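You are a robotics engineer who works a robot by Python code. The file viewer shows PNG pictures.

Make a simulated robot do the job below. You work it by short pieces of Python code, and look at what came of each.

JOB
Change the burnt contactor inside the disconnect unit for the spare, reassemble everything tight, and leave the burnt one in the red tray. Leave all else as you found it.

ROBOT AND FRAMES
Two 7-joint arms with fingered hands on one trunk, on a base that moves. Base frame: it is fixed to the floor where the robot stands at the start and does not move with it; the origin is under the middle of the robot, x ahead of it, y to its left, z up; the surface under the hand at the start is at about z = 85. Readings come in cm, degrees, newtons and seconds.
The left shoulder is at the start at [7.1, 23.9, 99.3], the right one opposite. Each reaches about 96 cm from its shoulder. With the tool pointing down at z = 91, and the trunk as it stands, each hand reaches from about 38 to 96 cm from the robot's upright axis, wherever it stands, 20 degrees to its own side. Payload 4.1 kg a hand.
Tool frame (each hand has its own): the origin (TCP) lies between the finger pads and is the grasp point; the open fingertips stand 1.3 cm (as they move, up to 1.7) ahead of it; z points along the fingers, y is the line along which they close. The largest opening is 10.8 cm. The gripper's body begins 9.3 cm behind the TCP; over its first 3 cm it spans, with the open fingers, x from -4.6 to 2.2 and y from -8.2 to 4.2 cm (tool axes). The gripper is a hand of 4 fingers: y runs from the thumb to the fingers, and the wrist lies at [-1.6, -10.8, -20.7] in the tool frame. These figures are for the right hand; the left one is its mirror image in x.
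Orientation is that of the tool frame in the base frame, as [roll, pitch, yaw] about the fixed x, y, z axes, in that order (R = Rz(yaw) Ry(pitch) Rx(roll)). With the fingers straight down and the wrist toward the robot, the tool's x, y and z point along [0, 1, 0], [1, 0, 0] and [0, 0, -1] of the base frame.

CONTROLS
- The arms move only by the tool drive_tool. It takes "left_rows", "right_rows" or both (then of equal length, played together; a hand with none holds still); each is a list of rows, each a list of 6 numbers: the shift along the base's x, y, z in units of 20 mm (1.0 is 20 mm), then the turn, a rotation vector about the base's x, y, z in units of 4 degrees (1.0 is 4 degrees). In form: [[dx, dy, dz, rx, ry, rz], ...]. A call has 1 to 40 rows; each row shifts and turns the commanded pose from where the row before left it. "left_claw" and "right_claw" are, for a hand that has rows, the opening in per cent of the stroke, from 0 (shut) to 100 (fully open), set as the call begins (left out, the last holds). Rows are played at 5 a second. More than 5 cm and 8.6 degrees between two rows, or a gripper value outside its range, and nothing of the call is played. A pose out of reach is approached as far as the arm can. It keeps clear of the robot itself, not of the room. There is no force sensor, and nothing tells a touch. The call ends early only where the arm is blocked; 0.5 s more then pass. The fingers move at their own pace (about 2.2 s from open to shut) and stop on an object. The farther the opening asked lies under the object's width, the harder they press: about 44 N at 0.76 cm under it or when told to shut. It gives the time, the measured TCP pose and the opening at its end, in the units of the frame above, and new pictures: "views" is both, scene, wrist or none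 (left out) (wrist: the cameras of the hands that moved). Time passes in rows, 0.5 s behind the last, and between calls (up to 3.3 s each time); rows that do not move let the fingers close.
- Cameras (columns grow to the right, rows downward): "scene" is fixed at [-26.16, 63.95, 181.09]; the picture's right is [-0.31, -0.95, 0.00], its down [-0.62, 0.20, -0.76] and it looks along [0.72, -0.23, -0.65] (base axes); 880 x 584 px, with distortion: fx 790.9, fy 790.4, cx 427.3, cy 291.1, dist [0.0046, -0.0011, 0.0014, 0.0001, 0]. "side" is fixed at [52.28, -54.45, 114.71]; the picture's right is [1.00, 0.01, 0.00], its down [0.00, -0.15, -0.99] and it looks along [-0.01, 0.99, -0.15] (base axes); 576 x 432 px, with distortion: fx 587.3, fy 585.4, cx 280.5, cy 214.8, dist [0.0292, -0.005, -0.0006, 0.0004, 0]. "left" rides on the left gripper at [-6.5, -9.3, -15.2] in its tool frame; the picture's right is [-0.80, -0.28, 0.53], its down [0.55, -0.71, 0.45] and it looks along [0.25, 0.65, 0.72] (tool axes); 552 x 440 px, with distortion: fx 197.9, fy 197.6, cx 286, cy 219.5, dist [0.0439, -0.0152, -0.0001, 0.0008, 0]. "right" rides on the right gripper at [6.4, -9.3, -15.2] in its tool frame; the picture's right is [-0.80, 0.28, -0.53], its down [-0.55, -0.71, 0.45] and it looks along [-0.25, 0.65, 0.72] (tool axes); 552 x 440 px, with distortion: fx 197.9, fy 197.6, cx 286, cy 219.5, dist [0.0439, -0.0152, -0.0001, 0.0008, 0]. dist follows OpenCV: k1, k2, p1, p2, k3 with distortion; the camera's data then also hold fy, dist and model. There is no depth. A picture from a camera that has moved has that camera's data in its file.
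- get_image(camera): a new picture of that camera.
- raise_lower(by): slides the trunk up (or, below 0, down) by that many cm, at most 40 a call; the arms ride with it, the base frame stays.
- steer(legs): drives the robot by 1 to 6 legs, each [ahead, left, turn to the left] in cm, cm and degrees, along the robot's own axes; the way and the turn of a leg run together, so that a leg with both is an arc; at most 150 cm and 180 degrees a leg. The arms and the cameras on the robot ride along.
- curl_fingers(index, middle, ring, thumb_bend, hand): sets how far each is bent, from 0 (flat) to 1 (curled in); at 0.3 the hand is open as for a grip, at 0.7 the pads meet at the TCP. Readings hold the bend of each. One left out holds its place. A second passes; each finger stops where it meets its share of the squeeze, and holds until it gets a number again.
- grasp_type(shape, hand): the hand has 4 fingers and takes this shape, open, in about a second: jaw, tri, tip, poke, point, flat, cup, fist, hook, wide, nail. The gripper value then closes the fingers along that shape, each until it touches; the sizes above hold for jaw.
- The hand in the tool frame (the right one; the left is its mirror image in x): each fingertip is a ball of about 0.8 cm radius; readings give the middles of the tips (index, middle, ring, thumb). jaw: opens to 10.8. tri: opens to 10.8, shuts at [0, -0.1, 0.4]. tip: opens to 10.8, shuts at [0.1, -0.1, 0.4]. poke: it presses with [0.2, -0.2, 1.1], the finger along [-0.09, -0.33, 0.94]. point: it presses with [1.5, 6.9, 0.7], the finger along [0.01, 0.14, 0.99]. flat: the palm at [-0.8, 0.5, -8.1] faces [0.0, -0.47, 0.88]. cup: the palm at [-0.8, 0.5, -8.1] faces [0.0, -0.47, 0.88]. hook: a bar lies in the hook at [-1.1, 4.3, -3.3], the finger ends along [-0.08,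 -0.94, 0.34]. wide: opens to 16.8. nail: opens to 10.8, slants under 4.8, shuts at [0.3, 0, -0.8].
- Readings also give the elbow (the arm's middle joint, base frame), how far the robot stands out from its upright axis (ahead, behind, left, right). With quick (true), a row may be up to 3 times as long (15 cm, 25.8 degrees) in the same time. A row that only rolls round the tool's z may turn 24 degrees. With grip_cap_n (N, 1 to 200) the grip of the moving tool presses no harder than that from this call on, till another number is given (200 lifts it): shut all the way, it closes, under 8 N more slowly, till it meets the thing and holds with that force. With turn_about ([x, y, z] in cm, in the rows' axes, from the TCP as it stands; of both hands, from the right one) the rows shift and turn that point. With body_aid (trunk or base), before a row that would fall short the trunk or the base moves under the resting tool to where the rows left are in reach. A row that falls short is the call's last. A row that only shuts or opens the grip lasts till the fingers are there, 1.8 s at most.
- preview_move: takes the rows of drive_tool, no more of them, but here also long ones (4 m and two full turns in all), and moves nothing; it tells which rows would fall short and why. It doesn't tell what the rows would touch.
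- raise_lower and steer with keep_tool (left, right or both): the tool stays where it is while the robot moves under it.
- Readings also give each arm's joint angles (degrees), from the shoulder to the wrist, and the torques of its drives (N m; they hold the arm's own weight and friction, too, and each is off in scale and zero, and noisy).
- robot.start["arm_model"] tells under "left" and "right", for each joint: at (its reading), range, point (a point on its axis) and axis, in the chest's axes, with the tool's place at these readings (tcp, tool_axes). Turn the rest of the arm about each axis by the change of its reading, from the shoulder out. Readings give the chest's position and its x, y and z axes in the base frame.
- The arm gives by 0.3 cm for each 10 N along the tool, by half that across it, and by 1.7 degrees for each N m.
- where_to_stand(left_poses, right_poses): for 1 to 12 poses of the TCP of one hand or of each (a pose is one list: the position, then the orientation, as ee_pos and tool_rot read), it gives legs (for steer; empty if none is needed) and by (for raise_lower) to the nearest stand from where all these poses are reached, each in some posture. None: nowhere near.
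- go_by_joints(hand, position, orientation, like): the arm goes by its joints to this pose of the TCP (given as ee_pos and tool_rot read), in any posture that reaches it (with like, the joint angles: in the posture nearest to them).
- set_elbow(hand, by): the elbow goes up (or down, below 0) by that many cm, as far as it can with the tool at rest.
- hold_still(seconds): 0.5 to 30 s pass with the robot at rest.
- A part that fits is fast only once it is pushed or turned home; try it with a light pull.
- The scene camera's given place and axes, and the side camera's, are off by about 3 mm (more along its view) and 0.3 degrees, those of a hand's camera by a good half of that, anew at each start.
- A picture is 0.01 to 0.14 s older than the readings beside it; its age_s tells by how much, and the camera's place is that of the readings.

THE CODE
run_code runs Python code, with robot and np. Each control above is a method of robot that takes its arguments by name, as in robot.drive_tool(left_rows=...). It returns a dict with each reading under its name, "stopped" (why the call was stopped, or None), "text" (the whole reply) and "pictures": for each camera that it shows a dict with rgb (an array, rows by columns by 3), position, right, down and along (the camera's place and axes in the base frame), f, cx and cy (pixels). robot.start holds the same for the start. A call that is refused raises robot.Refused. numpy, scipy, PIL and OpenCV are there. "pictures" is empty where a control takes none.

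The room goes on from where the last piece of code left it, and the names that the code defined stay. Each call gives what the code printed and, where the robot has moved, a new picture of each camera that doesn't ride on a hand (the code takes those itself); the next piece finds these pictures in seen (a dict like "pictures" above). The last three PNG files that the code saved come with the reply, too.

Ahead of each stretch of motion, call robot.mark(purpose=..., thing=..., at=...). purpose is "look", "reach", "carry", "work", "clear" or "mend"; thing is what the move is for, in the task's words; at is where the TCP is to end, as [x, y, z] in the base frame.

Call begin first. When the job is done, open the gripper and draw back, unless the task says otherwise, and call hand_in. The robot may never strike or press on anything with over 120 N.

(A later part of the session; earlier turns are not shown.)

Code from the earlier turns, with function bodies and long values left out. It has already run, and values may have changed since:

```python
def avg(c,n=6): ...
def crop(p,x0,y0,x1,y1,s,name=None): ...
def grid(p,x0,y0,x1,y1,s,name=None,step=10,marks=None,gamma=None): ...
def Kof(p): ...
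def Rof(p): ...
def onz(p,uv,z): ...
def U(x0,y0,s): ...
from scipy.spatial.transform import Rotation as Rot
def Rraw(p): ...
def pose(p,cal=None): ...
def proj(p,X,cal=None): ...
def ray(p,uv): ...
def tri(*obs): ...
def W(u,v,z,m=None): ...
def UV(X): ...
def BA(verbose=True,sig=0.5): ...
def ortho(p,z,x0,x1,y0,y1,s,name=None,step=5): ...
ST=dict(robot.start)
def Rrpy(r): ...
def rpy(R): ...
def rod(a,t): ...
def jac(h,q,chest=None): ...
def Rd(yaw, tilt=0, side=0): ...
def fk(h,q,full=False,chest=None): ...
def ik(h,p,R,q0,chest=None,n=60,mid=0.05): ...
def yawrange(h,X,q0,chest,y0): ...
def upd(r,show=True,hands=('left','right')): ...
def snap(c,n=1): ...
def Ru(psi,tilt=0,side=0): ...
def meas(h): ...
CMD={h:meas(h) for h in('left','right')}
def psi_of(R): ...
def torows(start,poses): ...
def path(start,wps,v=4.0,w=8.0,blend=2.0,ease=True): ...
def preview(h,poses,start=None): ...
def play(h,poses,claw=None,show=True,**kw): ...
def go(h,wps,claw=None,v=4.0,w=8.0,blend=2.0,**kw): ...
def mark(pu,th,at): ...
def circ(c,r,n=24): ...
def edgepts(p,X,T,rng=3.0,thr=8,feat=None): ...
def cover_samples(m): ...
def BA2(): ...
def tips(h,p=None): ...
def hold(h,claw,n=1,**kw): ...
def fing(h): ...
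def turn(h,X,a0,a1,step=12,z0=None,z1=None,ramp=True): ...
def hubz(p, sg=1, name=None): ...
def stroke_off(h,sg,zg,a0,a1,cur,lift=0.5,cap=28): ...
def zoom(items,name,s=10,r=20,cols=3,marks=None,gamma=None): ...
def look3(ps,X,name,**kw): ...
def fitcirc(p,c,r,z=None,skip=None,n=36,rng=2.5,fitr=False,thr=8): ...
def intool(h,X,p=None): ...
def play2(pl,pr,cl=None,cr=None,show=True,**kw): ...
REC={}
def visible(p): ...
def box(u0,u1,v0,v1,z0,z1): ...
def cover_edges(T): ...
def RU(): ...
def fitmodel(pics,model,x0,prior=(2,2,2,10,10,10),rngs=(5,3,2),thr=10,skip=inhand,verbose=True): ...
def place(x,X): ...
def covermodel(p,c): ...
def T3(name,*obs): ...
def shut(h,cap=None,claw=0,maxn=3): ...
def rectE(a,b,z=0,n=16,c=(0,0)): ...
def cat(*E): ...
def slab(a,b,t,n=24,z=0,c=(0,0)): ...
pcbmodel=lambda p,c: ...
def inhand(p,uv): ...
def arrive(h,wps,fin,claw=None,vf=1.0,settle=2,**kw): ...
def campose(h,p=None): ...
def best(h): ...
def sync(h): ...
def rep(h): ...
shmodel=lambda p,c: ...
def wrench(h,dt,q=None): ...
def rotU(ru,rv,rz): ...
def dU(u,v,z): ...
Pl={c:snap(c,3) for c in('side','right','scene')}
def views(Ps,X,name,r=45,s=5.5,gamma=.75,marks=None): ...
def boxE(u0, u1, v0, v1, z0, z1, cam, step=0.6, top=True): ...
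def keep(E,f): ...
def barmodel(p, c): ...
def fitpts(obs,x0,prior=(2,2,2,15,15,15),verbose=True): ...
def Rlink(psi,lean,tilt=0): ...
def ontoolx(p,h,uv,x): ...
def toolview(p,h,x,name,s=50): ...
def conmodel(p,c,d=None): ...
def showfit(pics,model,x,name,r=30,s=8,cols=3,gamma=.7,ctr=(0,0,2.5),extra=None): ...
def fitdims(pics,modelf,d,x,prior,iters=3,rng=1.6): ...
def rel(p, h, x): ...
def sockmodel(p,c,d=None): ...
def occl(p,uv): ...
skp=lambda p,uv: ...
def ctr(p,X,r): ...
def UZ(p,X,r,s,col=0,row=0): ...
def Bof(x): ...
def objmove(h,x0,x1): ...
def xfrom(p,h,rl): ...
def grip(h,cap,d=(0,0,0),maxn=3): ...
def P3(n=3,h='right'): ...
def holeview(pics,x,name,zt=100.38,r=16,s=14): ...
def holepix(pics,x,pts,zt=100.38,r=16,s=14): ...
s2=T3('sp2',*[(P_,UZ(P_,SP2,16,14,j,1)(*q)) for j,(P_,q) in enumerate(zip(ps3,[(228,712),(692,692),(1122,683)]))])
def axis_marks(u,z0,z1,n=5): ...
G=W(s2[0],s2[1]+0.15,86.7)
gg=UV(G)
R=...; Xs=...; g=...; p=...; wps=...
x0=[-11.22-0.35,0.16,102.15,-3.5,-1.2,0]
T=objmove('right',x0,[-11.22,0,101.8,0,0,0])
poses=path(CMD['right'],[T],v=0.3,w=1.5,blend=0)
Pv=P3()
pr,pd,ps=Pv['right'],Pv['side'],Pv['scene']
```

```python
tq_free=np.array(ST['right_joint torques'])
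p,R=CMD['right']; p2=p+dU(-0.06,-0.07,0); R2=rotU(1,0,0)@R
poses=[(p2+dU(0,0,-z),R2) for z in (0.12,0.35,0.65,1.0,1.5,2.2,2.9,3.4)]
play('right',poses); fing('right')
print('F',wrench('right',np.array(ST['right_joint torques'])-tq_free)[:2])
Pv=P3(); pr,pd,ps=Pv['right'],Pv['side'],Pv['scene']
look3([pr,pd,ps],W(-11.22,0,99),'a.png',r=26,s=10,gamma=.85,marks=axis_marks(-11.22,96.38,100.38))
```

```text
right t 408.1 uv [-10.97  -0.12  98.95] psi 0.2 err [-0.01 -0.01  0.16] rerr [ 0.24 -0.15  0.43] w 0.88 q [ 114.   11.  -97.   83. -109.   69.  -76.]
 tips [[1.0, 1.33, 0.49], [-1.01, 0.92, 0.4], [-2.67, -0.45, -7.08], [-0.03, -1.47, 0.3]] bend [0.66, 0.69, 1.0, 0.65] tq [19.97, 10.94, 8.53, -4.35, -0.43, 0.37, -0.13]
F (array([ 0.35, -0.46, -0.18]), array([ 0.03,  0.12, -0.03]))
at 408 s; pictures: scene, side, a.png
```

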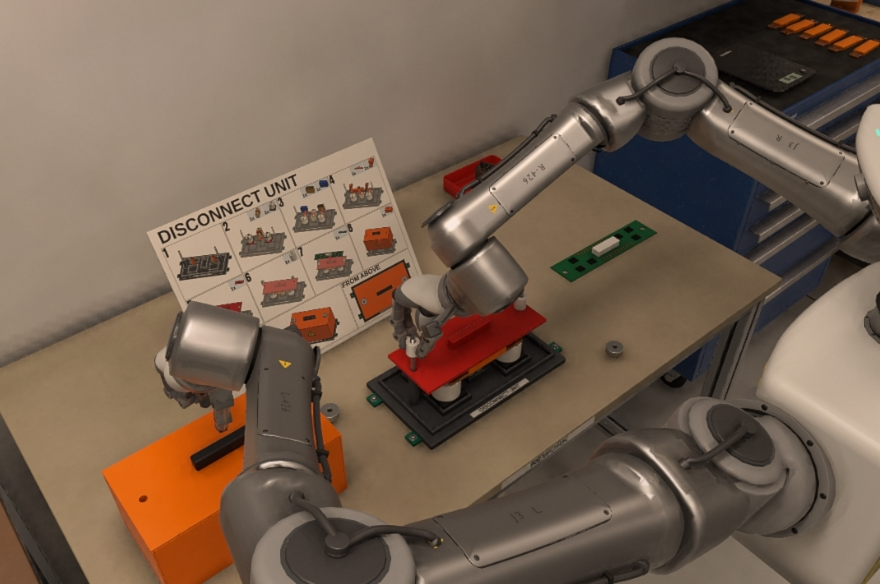

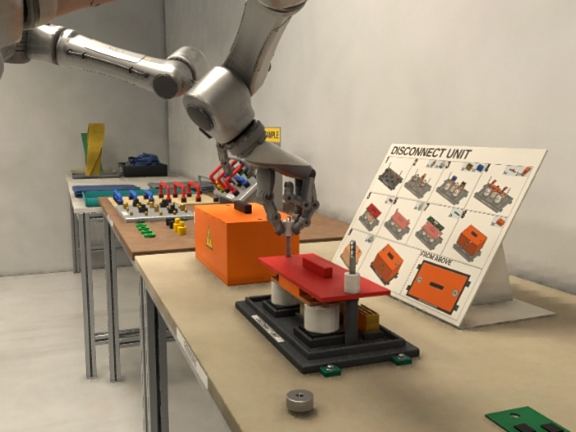

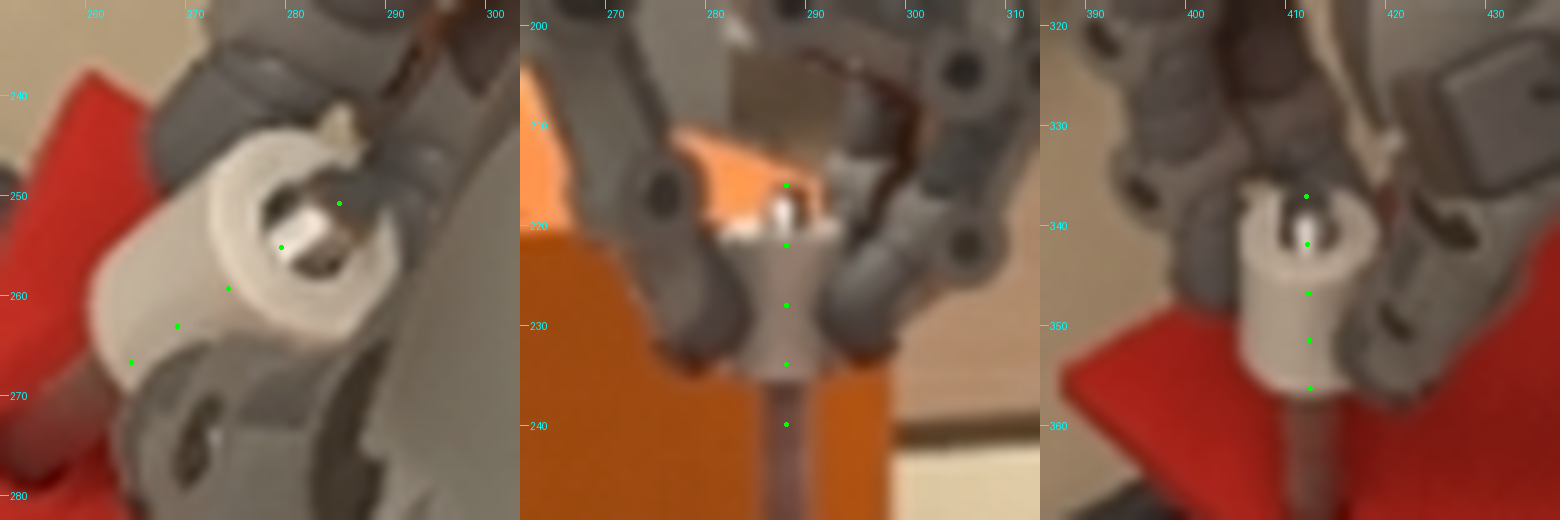

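```python
p,R=CMD['right']; p2=p+dU(0.0,0.06,0)
poses=[(p2+dU(0,0,-z),R) for z in (0.5,1.4,2.3,3.0,3.45,3.68)]
play('right',poses); fing('right')
print('F',wrench('right',np.array(ST['right_joint torques'])-tq_free)[:2])
Pv=P3(); pr,pd,ps=Pv['right'],Pv['side'],Pv['scene']
look3([pr,pd,ps,REC['spL_on'][1]['side']],W(-11.22,0,95),'a.png',r=26,s=8,cols=4,gamma=.85,marks=np.vstack([circ(W(-11.22,0,93.6),1,12)]))
xp=fitmodel([ps,REC['pcb_tab'][1]],pcbmodel,[43.15,7.9,85.2,0,0,0],prior=(2,2,.05,.3,.3,10))
showfit([ps,REC['pcb_tab'][1]],pcbmodel,xp,'b.png',r=90,s=4,cols=2,ctr=(0,0,0))
```

```text
right t 409.8 uv [-11.02  -0.02  95.53] psi 0.2 err [-0.07  0.02  0.42] rerr [ 0.31 -0.12  0.47] w 0.96 q [ 112.    9.  -99.   82. -112.   68.  -74.]
 tips [[1.0, 1.33, 0.49], [-1.01, 0.92, 0.4], [-2.67, -0.45, -7.08], [-0.03, -1.47, 0.3]] bend [0.66, 0.69, 1.0, 0.65] tq [20.18, 10.18, 8.86, -3.86, -0.64, -0.05, -0.11]
F (array([-1.35, -0.38, -0.94]), array([0.1 , 0.13, 0.03]))
fit [43.06  7.91 85.19  0.62 -0.18 -0.99]  scene n81 med0.25 right n48 med0.19
at 410 s; pictures: scene, side, a.png, b.png
```

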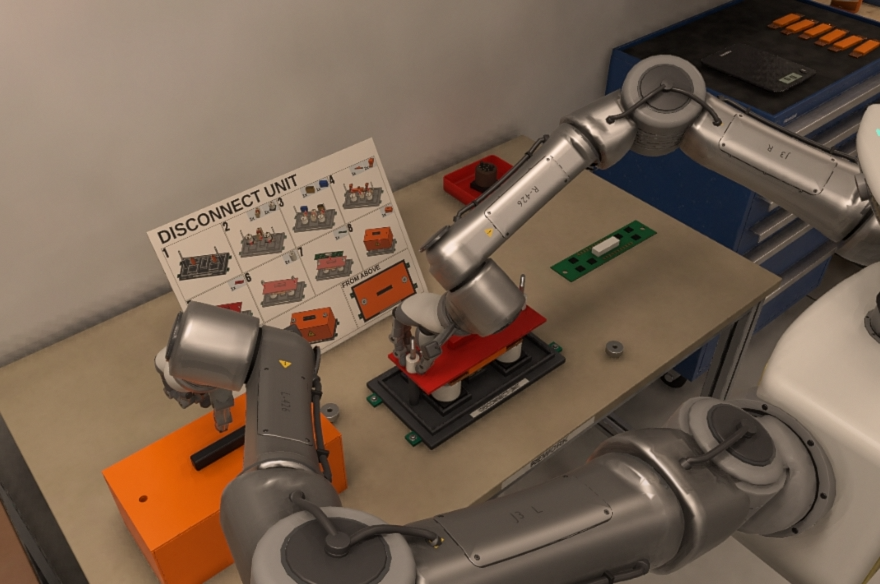

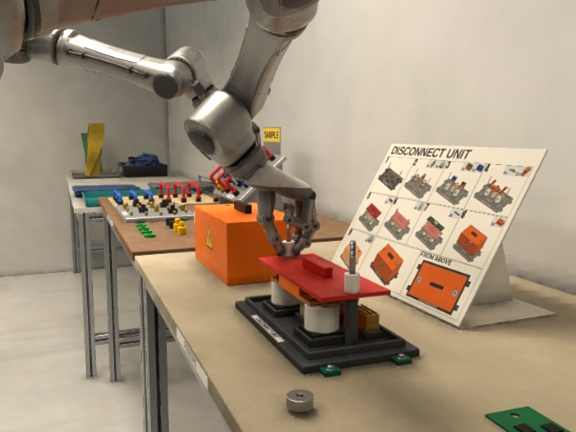

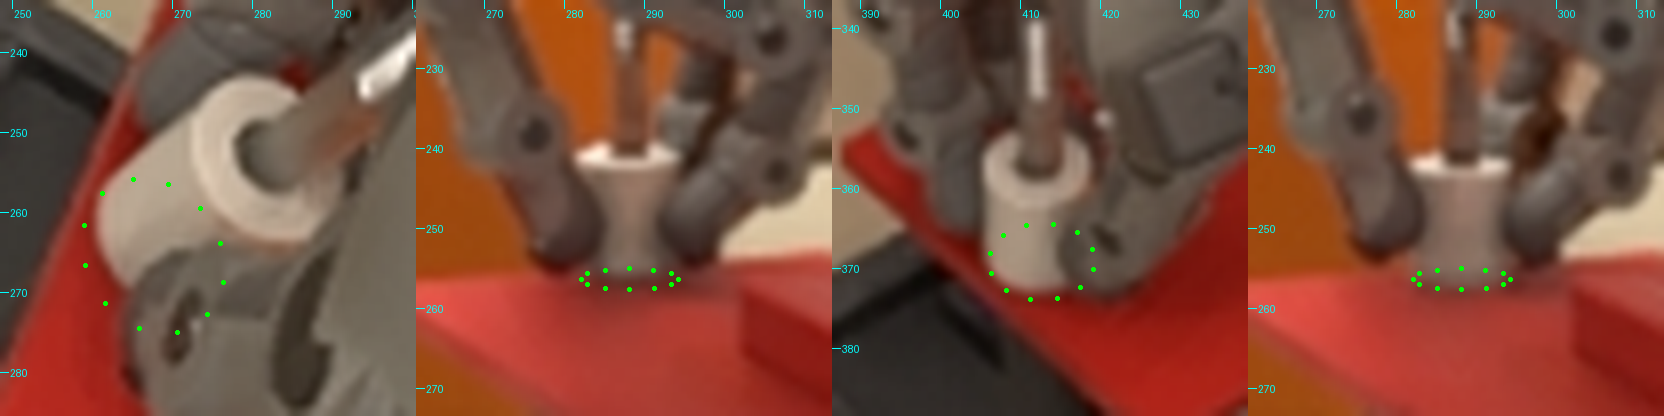

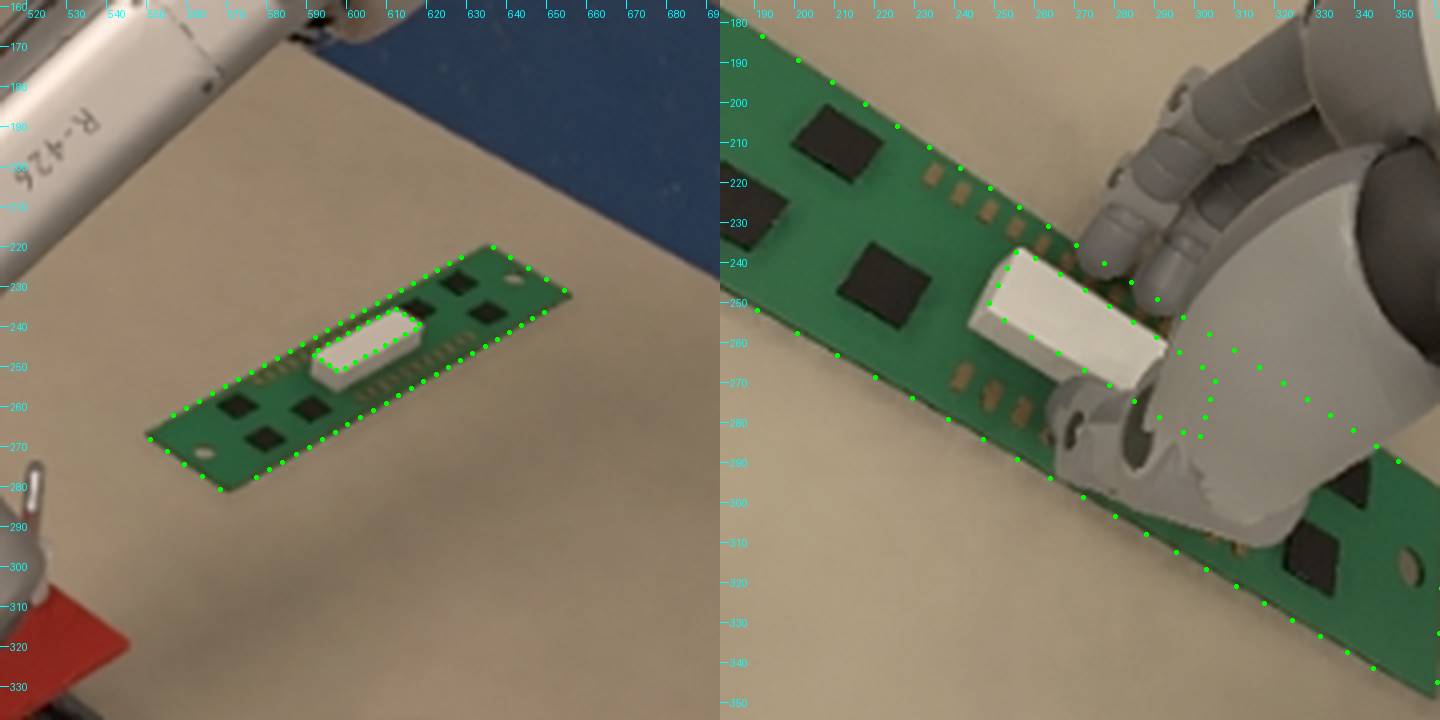

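```python
mark('clear','left spacer',W(-11,0,103))
p,R=CMD['right']; g=UV(p)
play('right',[(p+dU(0,0,-0.17),R)]*3,claw=35,show=False); fing('right')
xp=np.array([43.06,7.91,85.2,0,0,-1.0])
G=place(xp,[[0,0.22,1.45]])[0]; gg=UV(G)
mark('reach','circuit board',G)
wps=[(W(g[0],g[1],98),R,2),(W(g[0],g[1],103.8),R,3.2),(W(-5,1,104.6),Ru(0),4),(W(20,4.5,104.3),Ru(-1),4.5),(W(gg[0]-2,gg[1]-0.4,96),Ru(-1.2),4.5),(W(gg[0],gg[1],89.2),Ru(-1.2),2.4)]
poses=path(CMD['right'],wps,blend=1.5)
for p_,R_ in poses: print(UV(p_).round(1), end=' ')
ok=arrive('right',wps,None,settle=2,blend=1.5)
Pv=P3(); pr,pd,ps=Pv['right'],Pv['side'],Pv['scene']
print(UV(campose('right',pr)[0]))
xp2=fitmodel([pr],pcbmodel,xp,prior=(2,2,.03,.1,.1,10))
views([{'a':pd,'b':ps},{'a':Pl['side'],'b':Pl['scene']}],W(0,0,95),'a.png',r=75,s=5)
```

```text
tips [[0.97, 2.31, 0.34], [-1.04, 2.31, 0.36], [-2.76, -0.72, -6.57], [-0.25, -2.43, 0.35]] bend [0.59, 0.59, 0.99, 0.57] tq [19.63, 10.5, 8.0, -3.54, -0.48, 0.52, -0.14]
[-11.   -0.   95.6] [-11.   -0.   97.3] [-11.  -0. 100.] [-10.7   0.  102.7] [ -8.4   0.4 104.1] [ -4.6   1.  104.5] [ -0.5   1.6 104.5] [  4.    2.3 104.5] [  8.2   2.8 104.4] [ 12.4   3.4 104.4] [ 16.6   4.  104.3] [ 20.7   4.6 103.8] [ 24.6   5.2 102.5] [ 28.8   5.8 100.8] [32.7  6.4 99.3] [36.6  7.  97.7] [40.1  7.6 96.1] [41.6  7.8 94.1] [42.3  8.  91.9] [42.9  8.1 89.9] [43.1  8.1 89.2] right t 415.9 uv [43.01  8.14 89.7 ] psi -0.9 err [-0.06  0.01  0.5 ] rerr [0.31 0.22 0.3 ] w 3.93 q [  91.   74. -110.   96. -114.   34. -119.]
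[42.97  8.24 89.72]
fit [43.06  8.07 85.31  0.13  0.05 -0.85]  right n59 med0.13
at 416 s; pictures: scene, side, a.png
```

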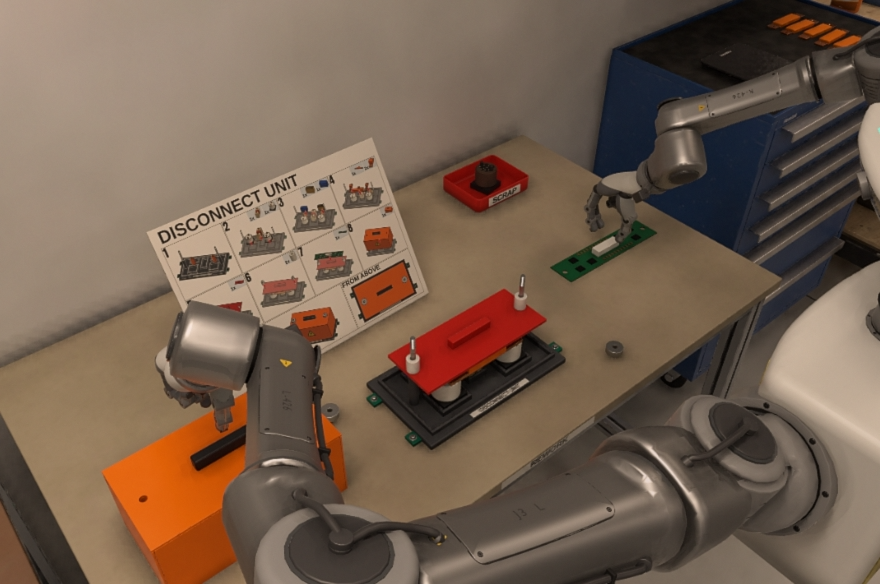

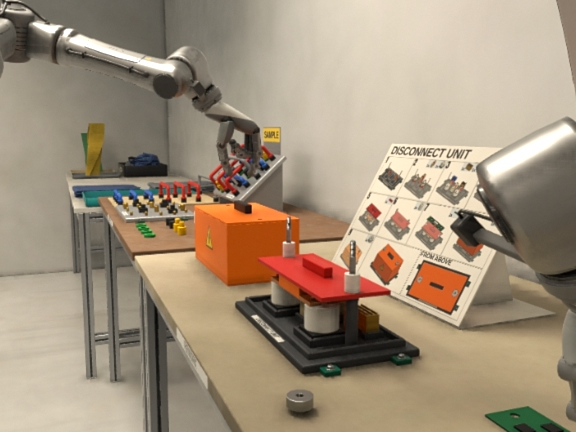

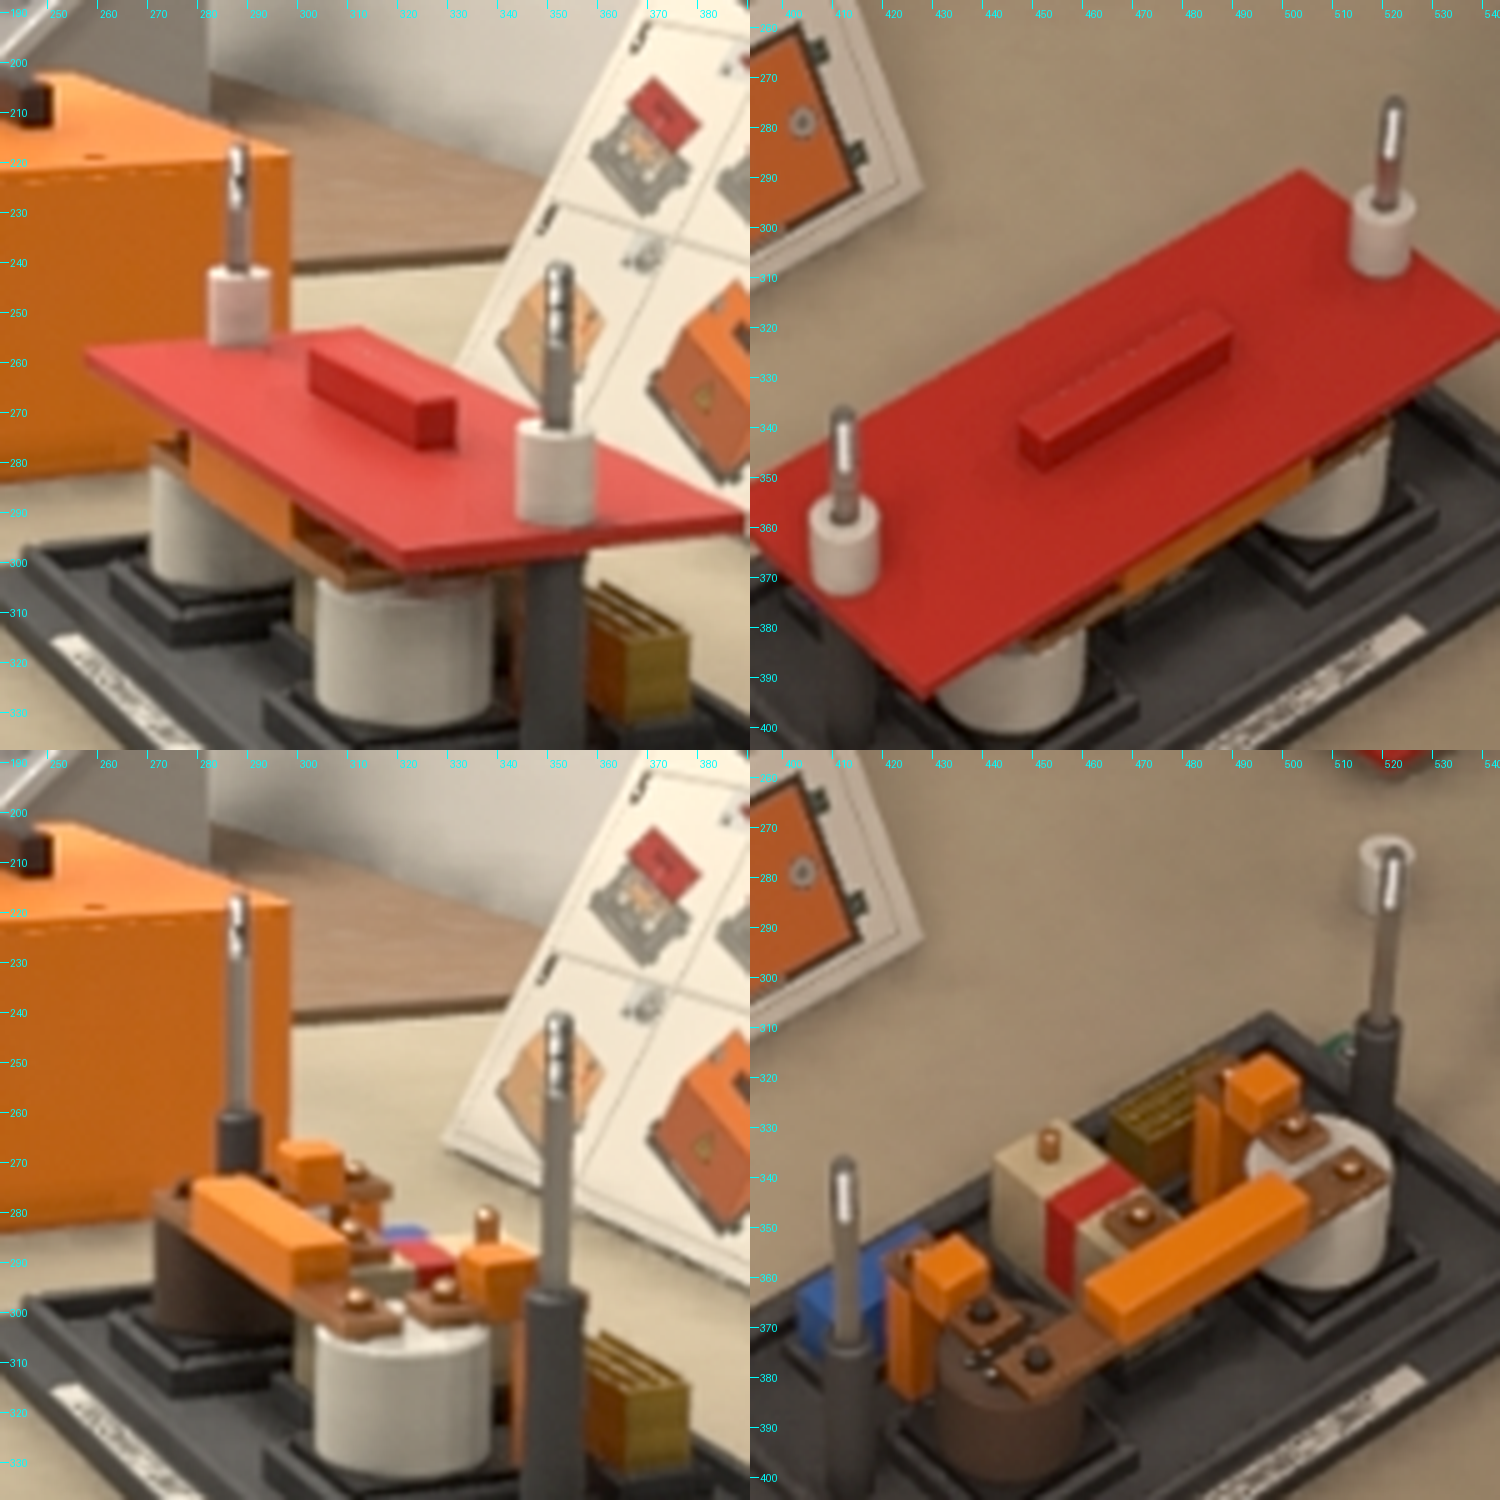

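```python
p,R=CMD['right']
poses=[(p+dU(0.15,0.03,-z),R) for z in (0.6,1.6,2.5,2.9)]
play('right',poses)
pr=snap('right',2); x_=fitmodel([pr],pcbmodel,xp,prior=(2,2,.1,.3,.3,10)); rl=rel(pr,'right',x_)[0]; print(rl, UV(campose('right',pr)[0]))
dz=float(np.clip(1.42-rl[2],-0.25,0.25)); dv=float(np.clip(0.22+rl[1],-0.2,0.2)); print(dz,dv)
grip('right',17,(0,dv,dz))
pr=snap('right',3); x_=fitmodel([pr],pcbmodel,xp,prior=(2,2,.1,1,1,10)); rlp=rel(pr,'right',x_); print(rlp[0], UV(campose('right',pr)[0]))
showfit([pr],pcbmodel,x_,'a.png',r=130,s=4,cols=1,ctr=(0,0,0))
```

```text
right t 417.1 uv [43.1   8.24 86.58] psi -0.9 err [-0.12  0.08  0.28] rerr [0.31 0.2  0.26] w 3.93 q [  88.   72. -111.   95. -118.   32. -115.]
fit [43.06  7.93 85.24  0.75  0.08 -0.84]  right n48 med0.11
[ 0.01 -0.28  1.35] [43.08  8.21 86.59]
0.07156983925077065 -0.055818242021812764
right t 419.2 uv [43.2   8.11 86.69] psi -0.9 err [-0.02  0.01  0.32] rerr [0.37 0.17 0.32] w 1.31 q [  88.   72. -111.   95. -118.   32. -115.]
 tips [[1.03, 1.19, 0.31], [-0.92, 1.39, 0.44], [-2.75, -0.86, -6.61], [-0.02, -1.61, 0.26]] bend [0.66, 0.67, 0.99, 0.64] tq [19.07, 6.11, 9.13, -2.33, -0.12, -0.11, -0.12]
fit [43.    7.97 85.19  0.93  0.14 -0.07]  right n48 med0.10
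[ 0.13 -0.22  1.47] [43.14  8.18 86.66]
at 419 s; pictures: scene, side, a.png
```

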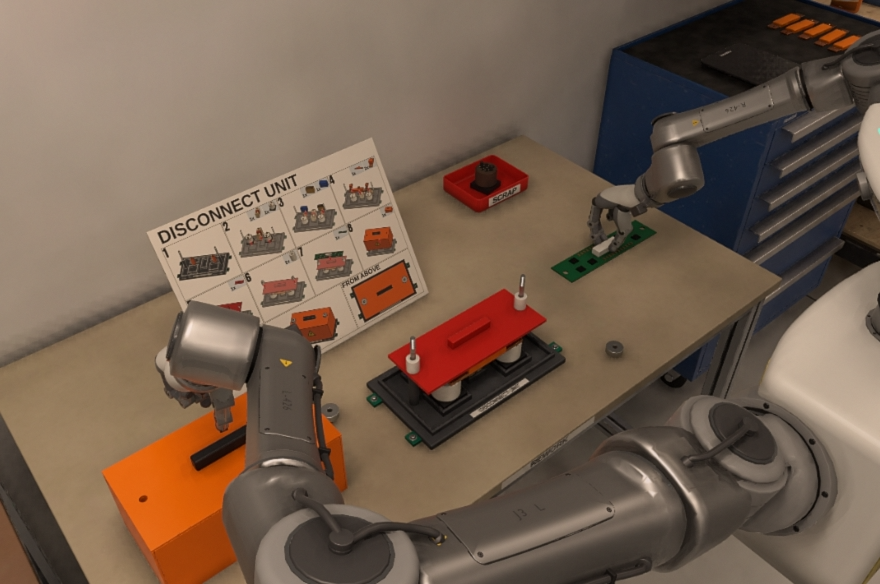

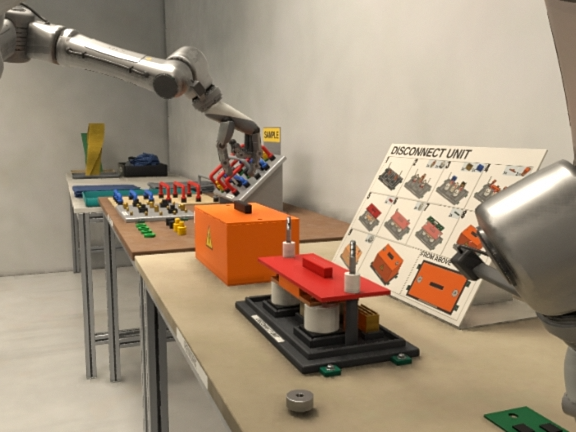

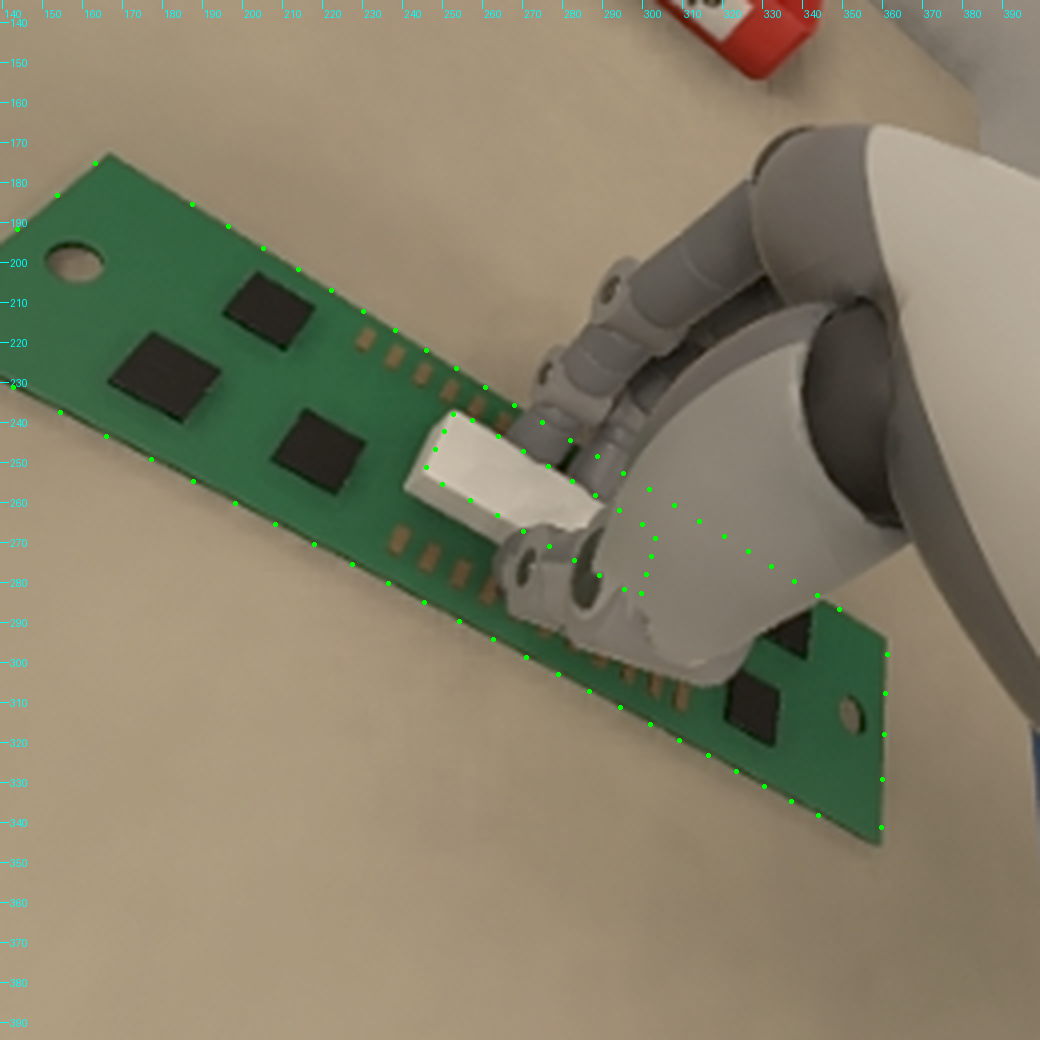

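```python
mark('carry','circuit board',W(0.13,0.2,97.75))
p,R=CMD['right']; g=UV(p)
wps=[(W(g[0],g[1],89.8),R,1.5),(W(35,5.5,100),R,3.5),(W(26,2.5,104.8),R,3.5),(W(3,0.3,104.8),R,3.6),(W(0.25,0.15,104.4),R,1.8),(W(0.25,0.15,102.7),R,1.0)]
ok=arrive('right',wps,None,settle=2,blend=2)
fing('right')
Pv=P3(); pr,pd,ps=Pv['right'],Pv['side'],Pv['scene']
x0=xfrom(pr,'right',rlp); print(x0)
x1=fitmodel([pr],pcbmodel,x0,rngs=(7,4,3,2))
x2=fitmodel([pr,pd,ps],pcbmodel,x1)
holeview([pr,pd,ps],x2,'a.png')
```

```text
right t 424.3 uv [  0.31   0.24 102.95] psi -1.0 err [0.06 0.09 0.25] rerr [0.31 0.22 0.24] w 1.26 q [ 114.   29.  -96.   96. -104.   69.  -82.]
 tips [[1.03, 1.19, 0.31], [-0.92, 1.39, 0.44], [-2.67, -0.46, -7.14], [-0.02, -1.61, 0.26]] bend [0.66, 0.67, 1.0, 0.64] tq [20.51, 8.77, 9.44, -4.32, -0.45, 0.37, -0.19]
[  0.11   0.03 101.55   0.79   0.05  -0.23]
fit [  0.06   0.07 101.51   0.13  -1.38  -0.14]  right n51 med0.11
fit [  0.04   0.11 101.35  -0.15  -1.03  -0.08]  right n50 med0.33 side n62 med0.13 scene n72 med0.38
holes [array([-11.18,   0.13, 101.15]), array([ 11.26,   0.09, 101.56])]
at 424 s; pictures: scene, side, a.png
```

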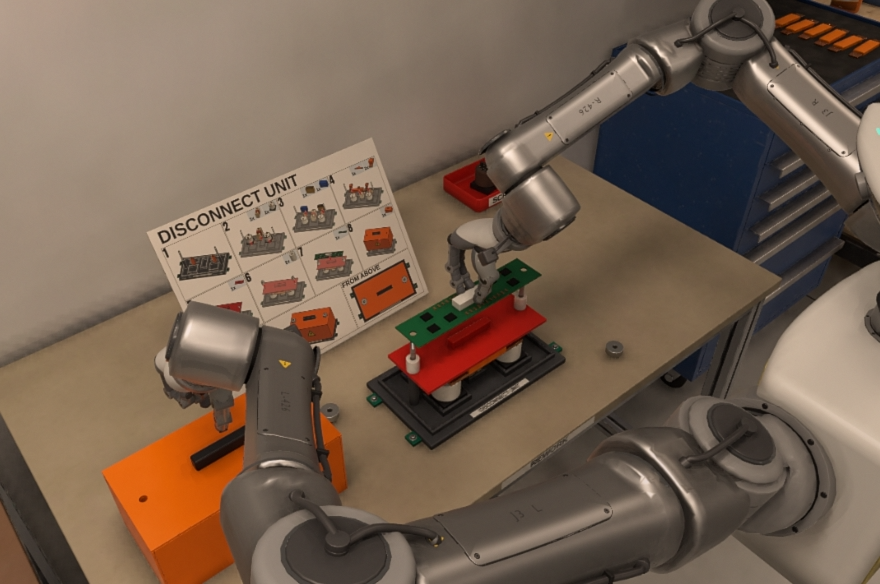

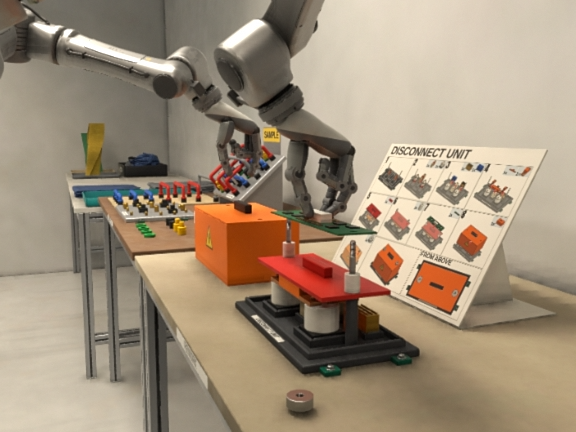

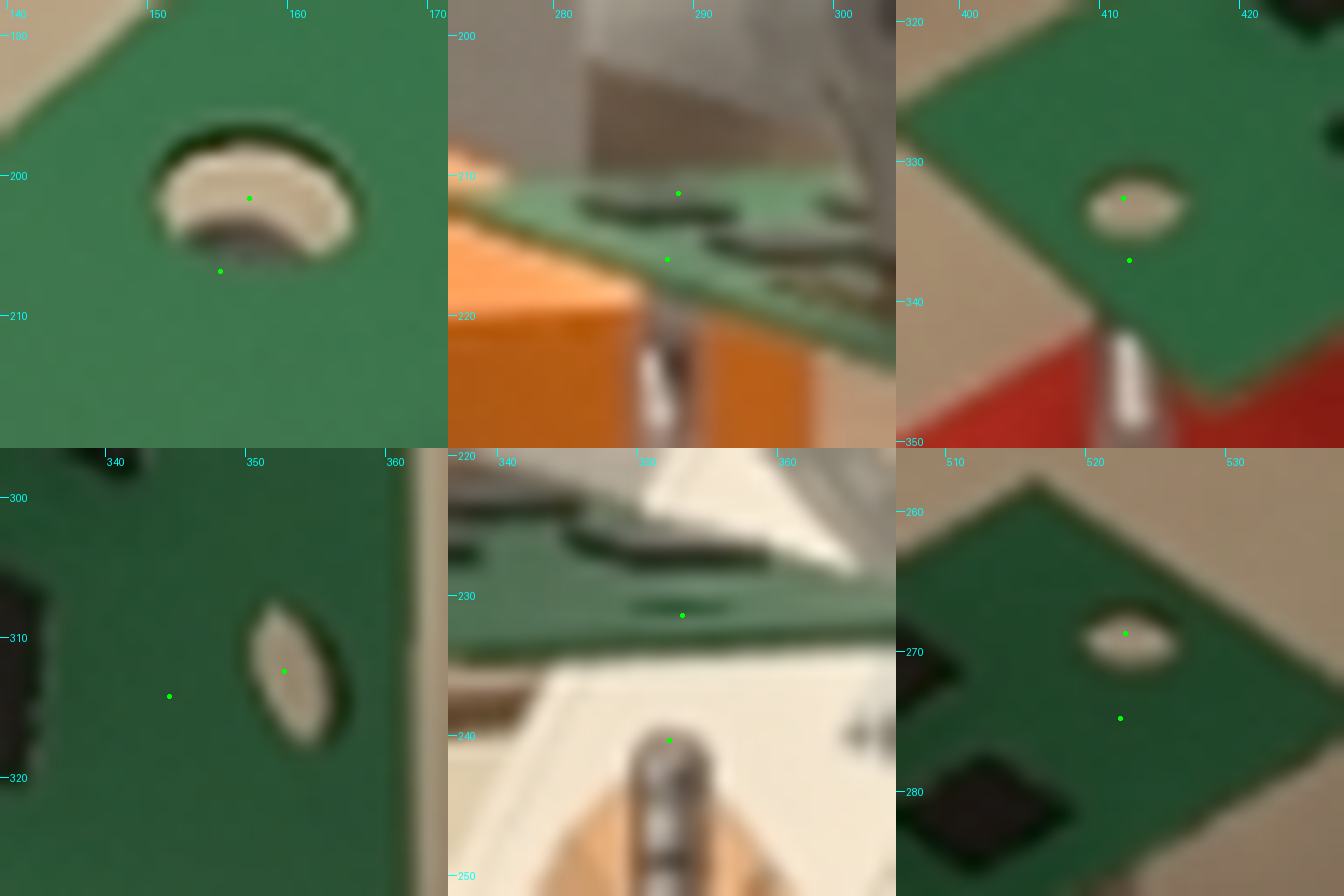

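```python
hl,hr=holepix([pr,pd,ps],x2,[[(255,192),None,(1137,203)],[(299,674),(680,607),(1132,637)]])
xh=np.r_[0.06,0.07,101.4,0,-1.1,0.0]
T=objmove('right',xh,[0.0,0.0,101.4,0,0,0])
tq_free=np.array(ST['right_joint torques'])
p,R=CMD['right']
poses=[((p+T[0])/2+dU(0,0,-0.15),Rot.from_matrix(np.array([R,T[1]])).mean().as_matrix())]+[(T[0]+dU(0,0,-z),T[1]) for z in (0.45,0.75,1.05,1.4,1.8,2.2,2.5)]
play('right',poses); fing('right')
print('F',wrench('right',np.array(ST['right_joint torques'])-tq_free)[:2])
Pv=P3(); pr,pd,ps=Pv['right'],Pv['side'],Pv['scene']
x2=fitmodel([pr,pd,ps],pcbmodel,[0,0,98.9,0,0,0])
holeview([pr,pd,ps],x2,'a.png',zt=x2[2]+0.5)
```

```text
hole0 [-11.14   0.1  101.21] [(-0.1, 0.5), (-0.7, -0.6)]
hole1 [ 11.29   0.05 101.63] [(-0.3, 0.3), (0.0, 0.0), (-0.1, -0.6)]
right t 426.4 uv [  0.21   0.13 100.41] psi -1.0 err [-0.    0.05  0.22] rerr [-0.01  0.02  0.23] w 1.26 q [ 112.   28.  -98.   97. -107.   67.  -79.]
 tips [[1.03, 1.19, 0.31], [-0.92, 1.39, 0.44], [-2.67, -0.46, -7.14], [-0.02, -1.61, 0.26]] bend [0.66, 0.67, 1.0, 0.64] tq [21.08, 9.32, 9.12, -4.3, -0.52, 0.38, -0.12]
F (array([0.37, 0.23, 0.32]), array([ 0.01,  0.06, -0.04]))
fit [-0.07  0.01 98.74 -0.57 -0.19 -0.03]  right n48 med0.25 side n70 med0.16 scene n71 med0.31
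holes [array([-11.29,   0.01,  98.71]), array([11.15,  0.  , 98.78])]
at 426 s; pictures: scene, side, a.png
```

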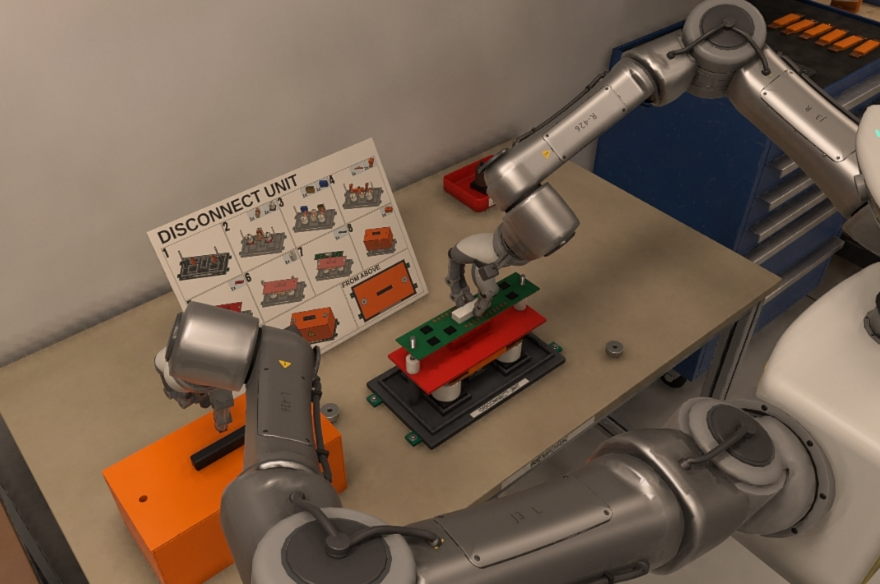

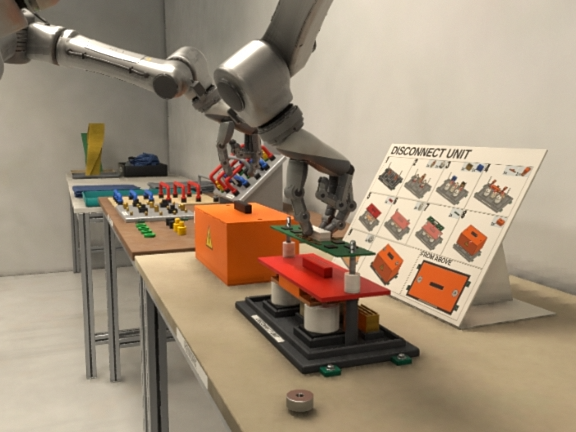

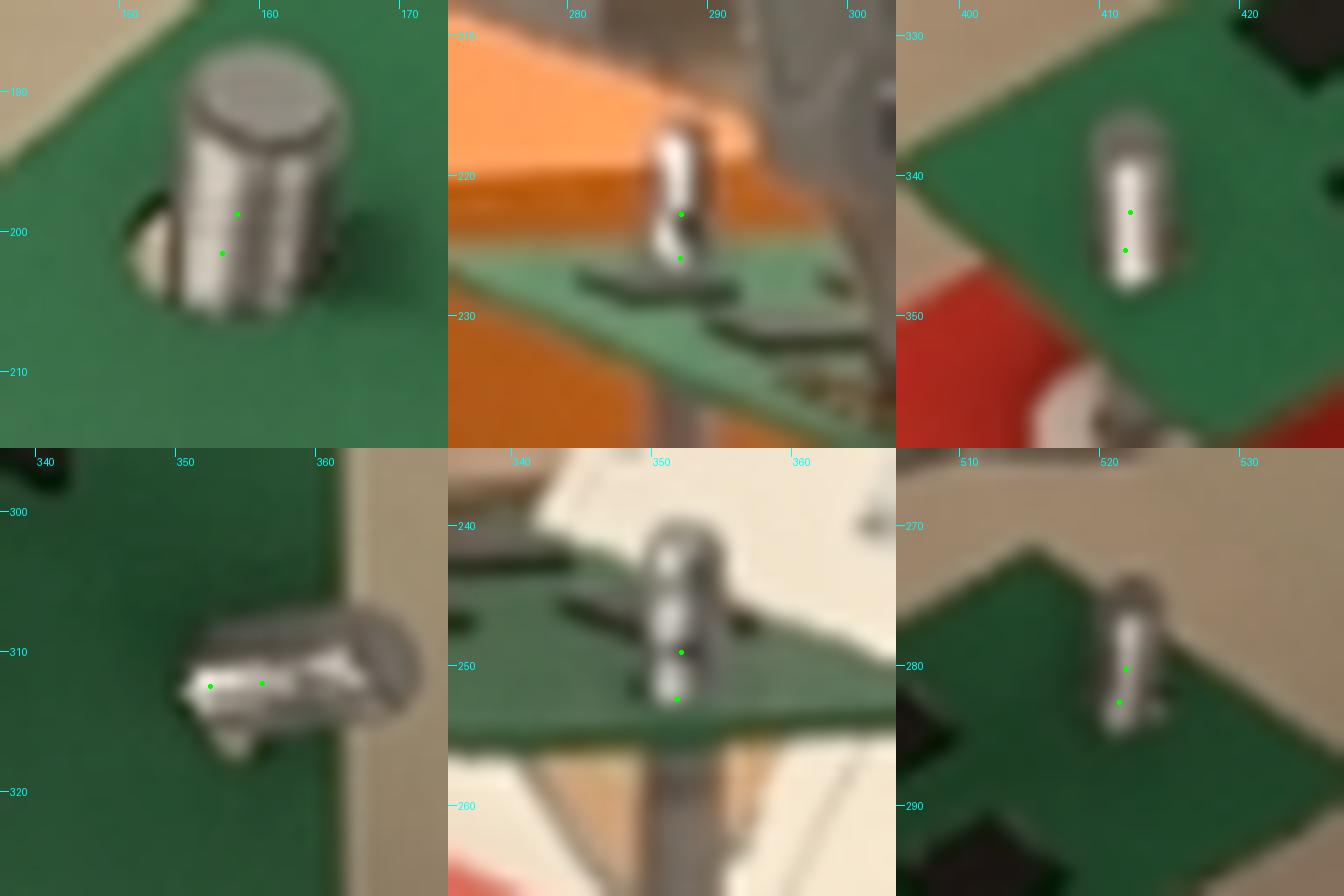

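```python
p,R=CMD['right']; p2=p+dU(0.06,0.06,0)
poses=[(p2+dU(0,0,-z),R) for z in (0.35,1.0,1.6,2.1,2.4,2.56)]
play('right',poses); fing('right')
print('F',wrench('right',np.array(ST['right_joint torques'])-tq_free)[:2])
Pv=P3(); pr,pd,ps=Pv['right'],Pv['side'],Pv['scene']
x2=fitmodel([pr,pd,ps],pcbmodel,[0,0,96.3,0,0,0])
Pq=REC['pcb_on'][1]; fitmodel([Pq['right'],Pq['side'],Pq['scene']],pcbmodel,[0,0,96.3,0,0,0])
views([{'a':pd,'b':ps},{'a':Pq['side'],'b':Pq['scene']}],W(0,0,96),'a.png',r=80,s=4.5)
```

```text
right t 428.1 uv [ 0.22  0.12 97.94] psi -1.0 err [-0.05 -0.02  0.31] rerr [0.04 0.09 0.24] w 1.26 q [ 111.   27.  -99.   97. -109.   66.  -77.]
 tips [[1.03, 1.19, 0.31], [-0.94, 1.27, 0.43], [-2.67, -0.46, -7.14], [-0.02, -1.61, 0.26]] bend [0.66, 0.67, 1.0, 0.64] tq [20.91, 8.64, 9.13, -3.67, -0.37, 0.52, -0.13]
F (array([ 0.75, -0.99,  0.24]), array([ 0.07,  0.04, -0.07]))
fit [ 0.04 -0.08 96.36 -0.6   0.   -0.28]  right n38 med0.17 side n61 med0.15 scene n72 med0.22
fit [ 0.04  0.02 96.25  0.62 -0.14 -0.15]  right n38 med0.20 side n64 med0.16 scene n72 med0.23
at 428 s; pictures: scene, side, a.png
```

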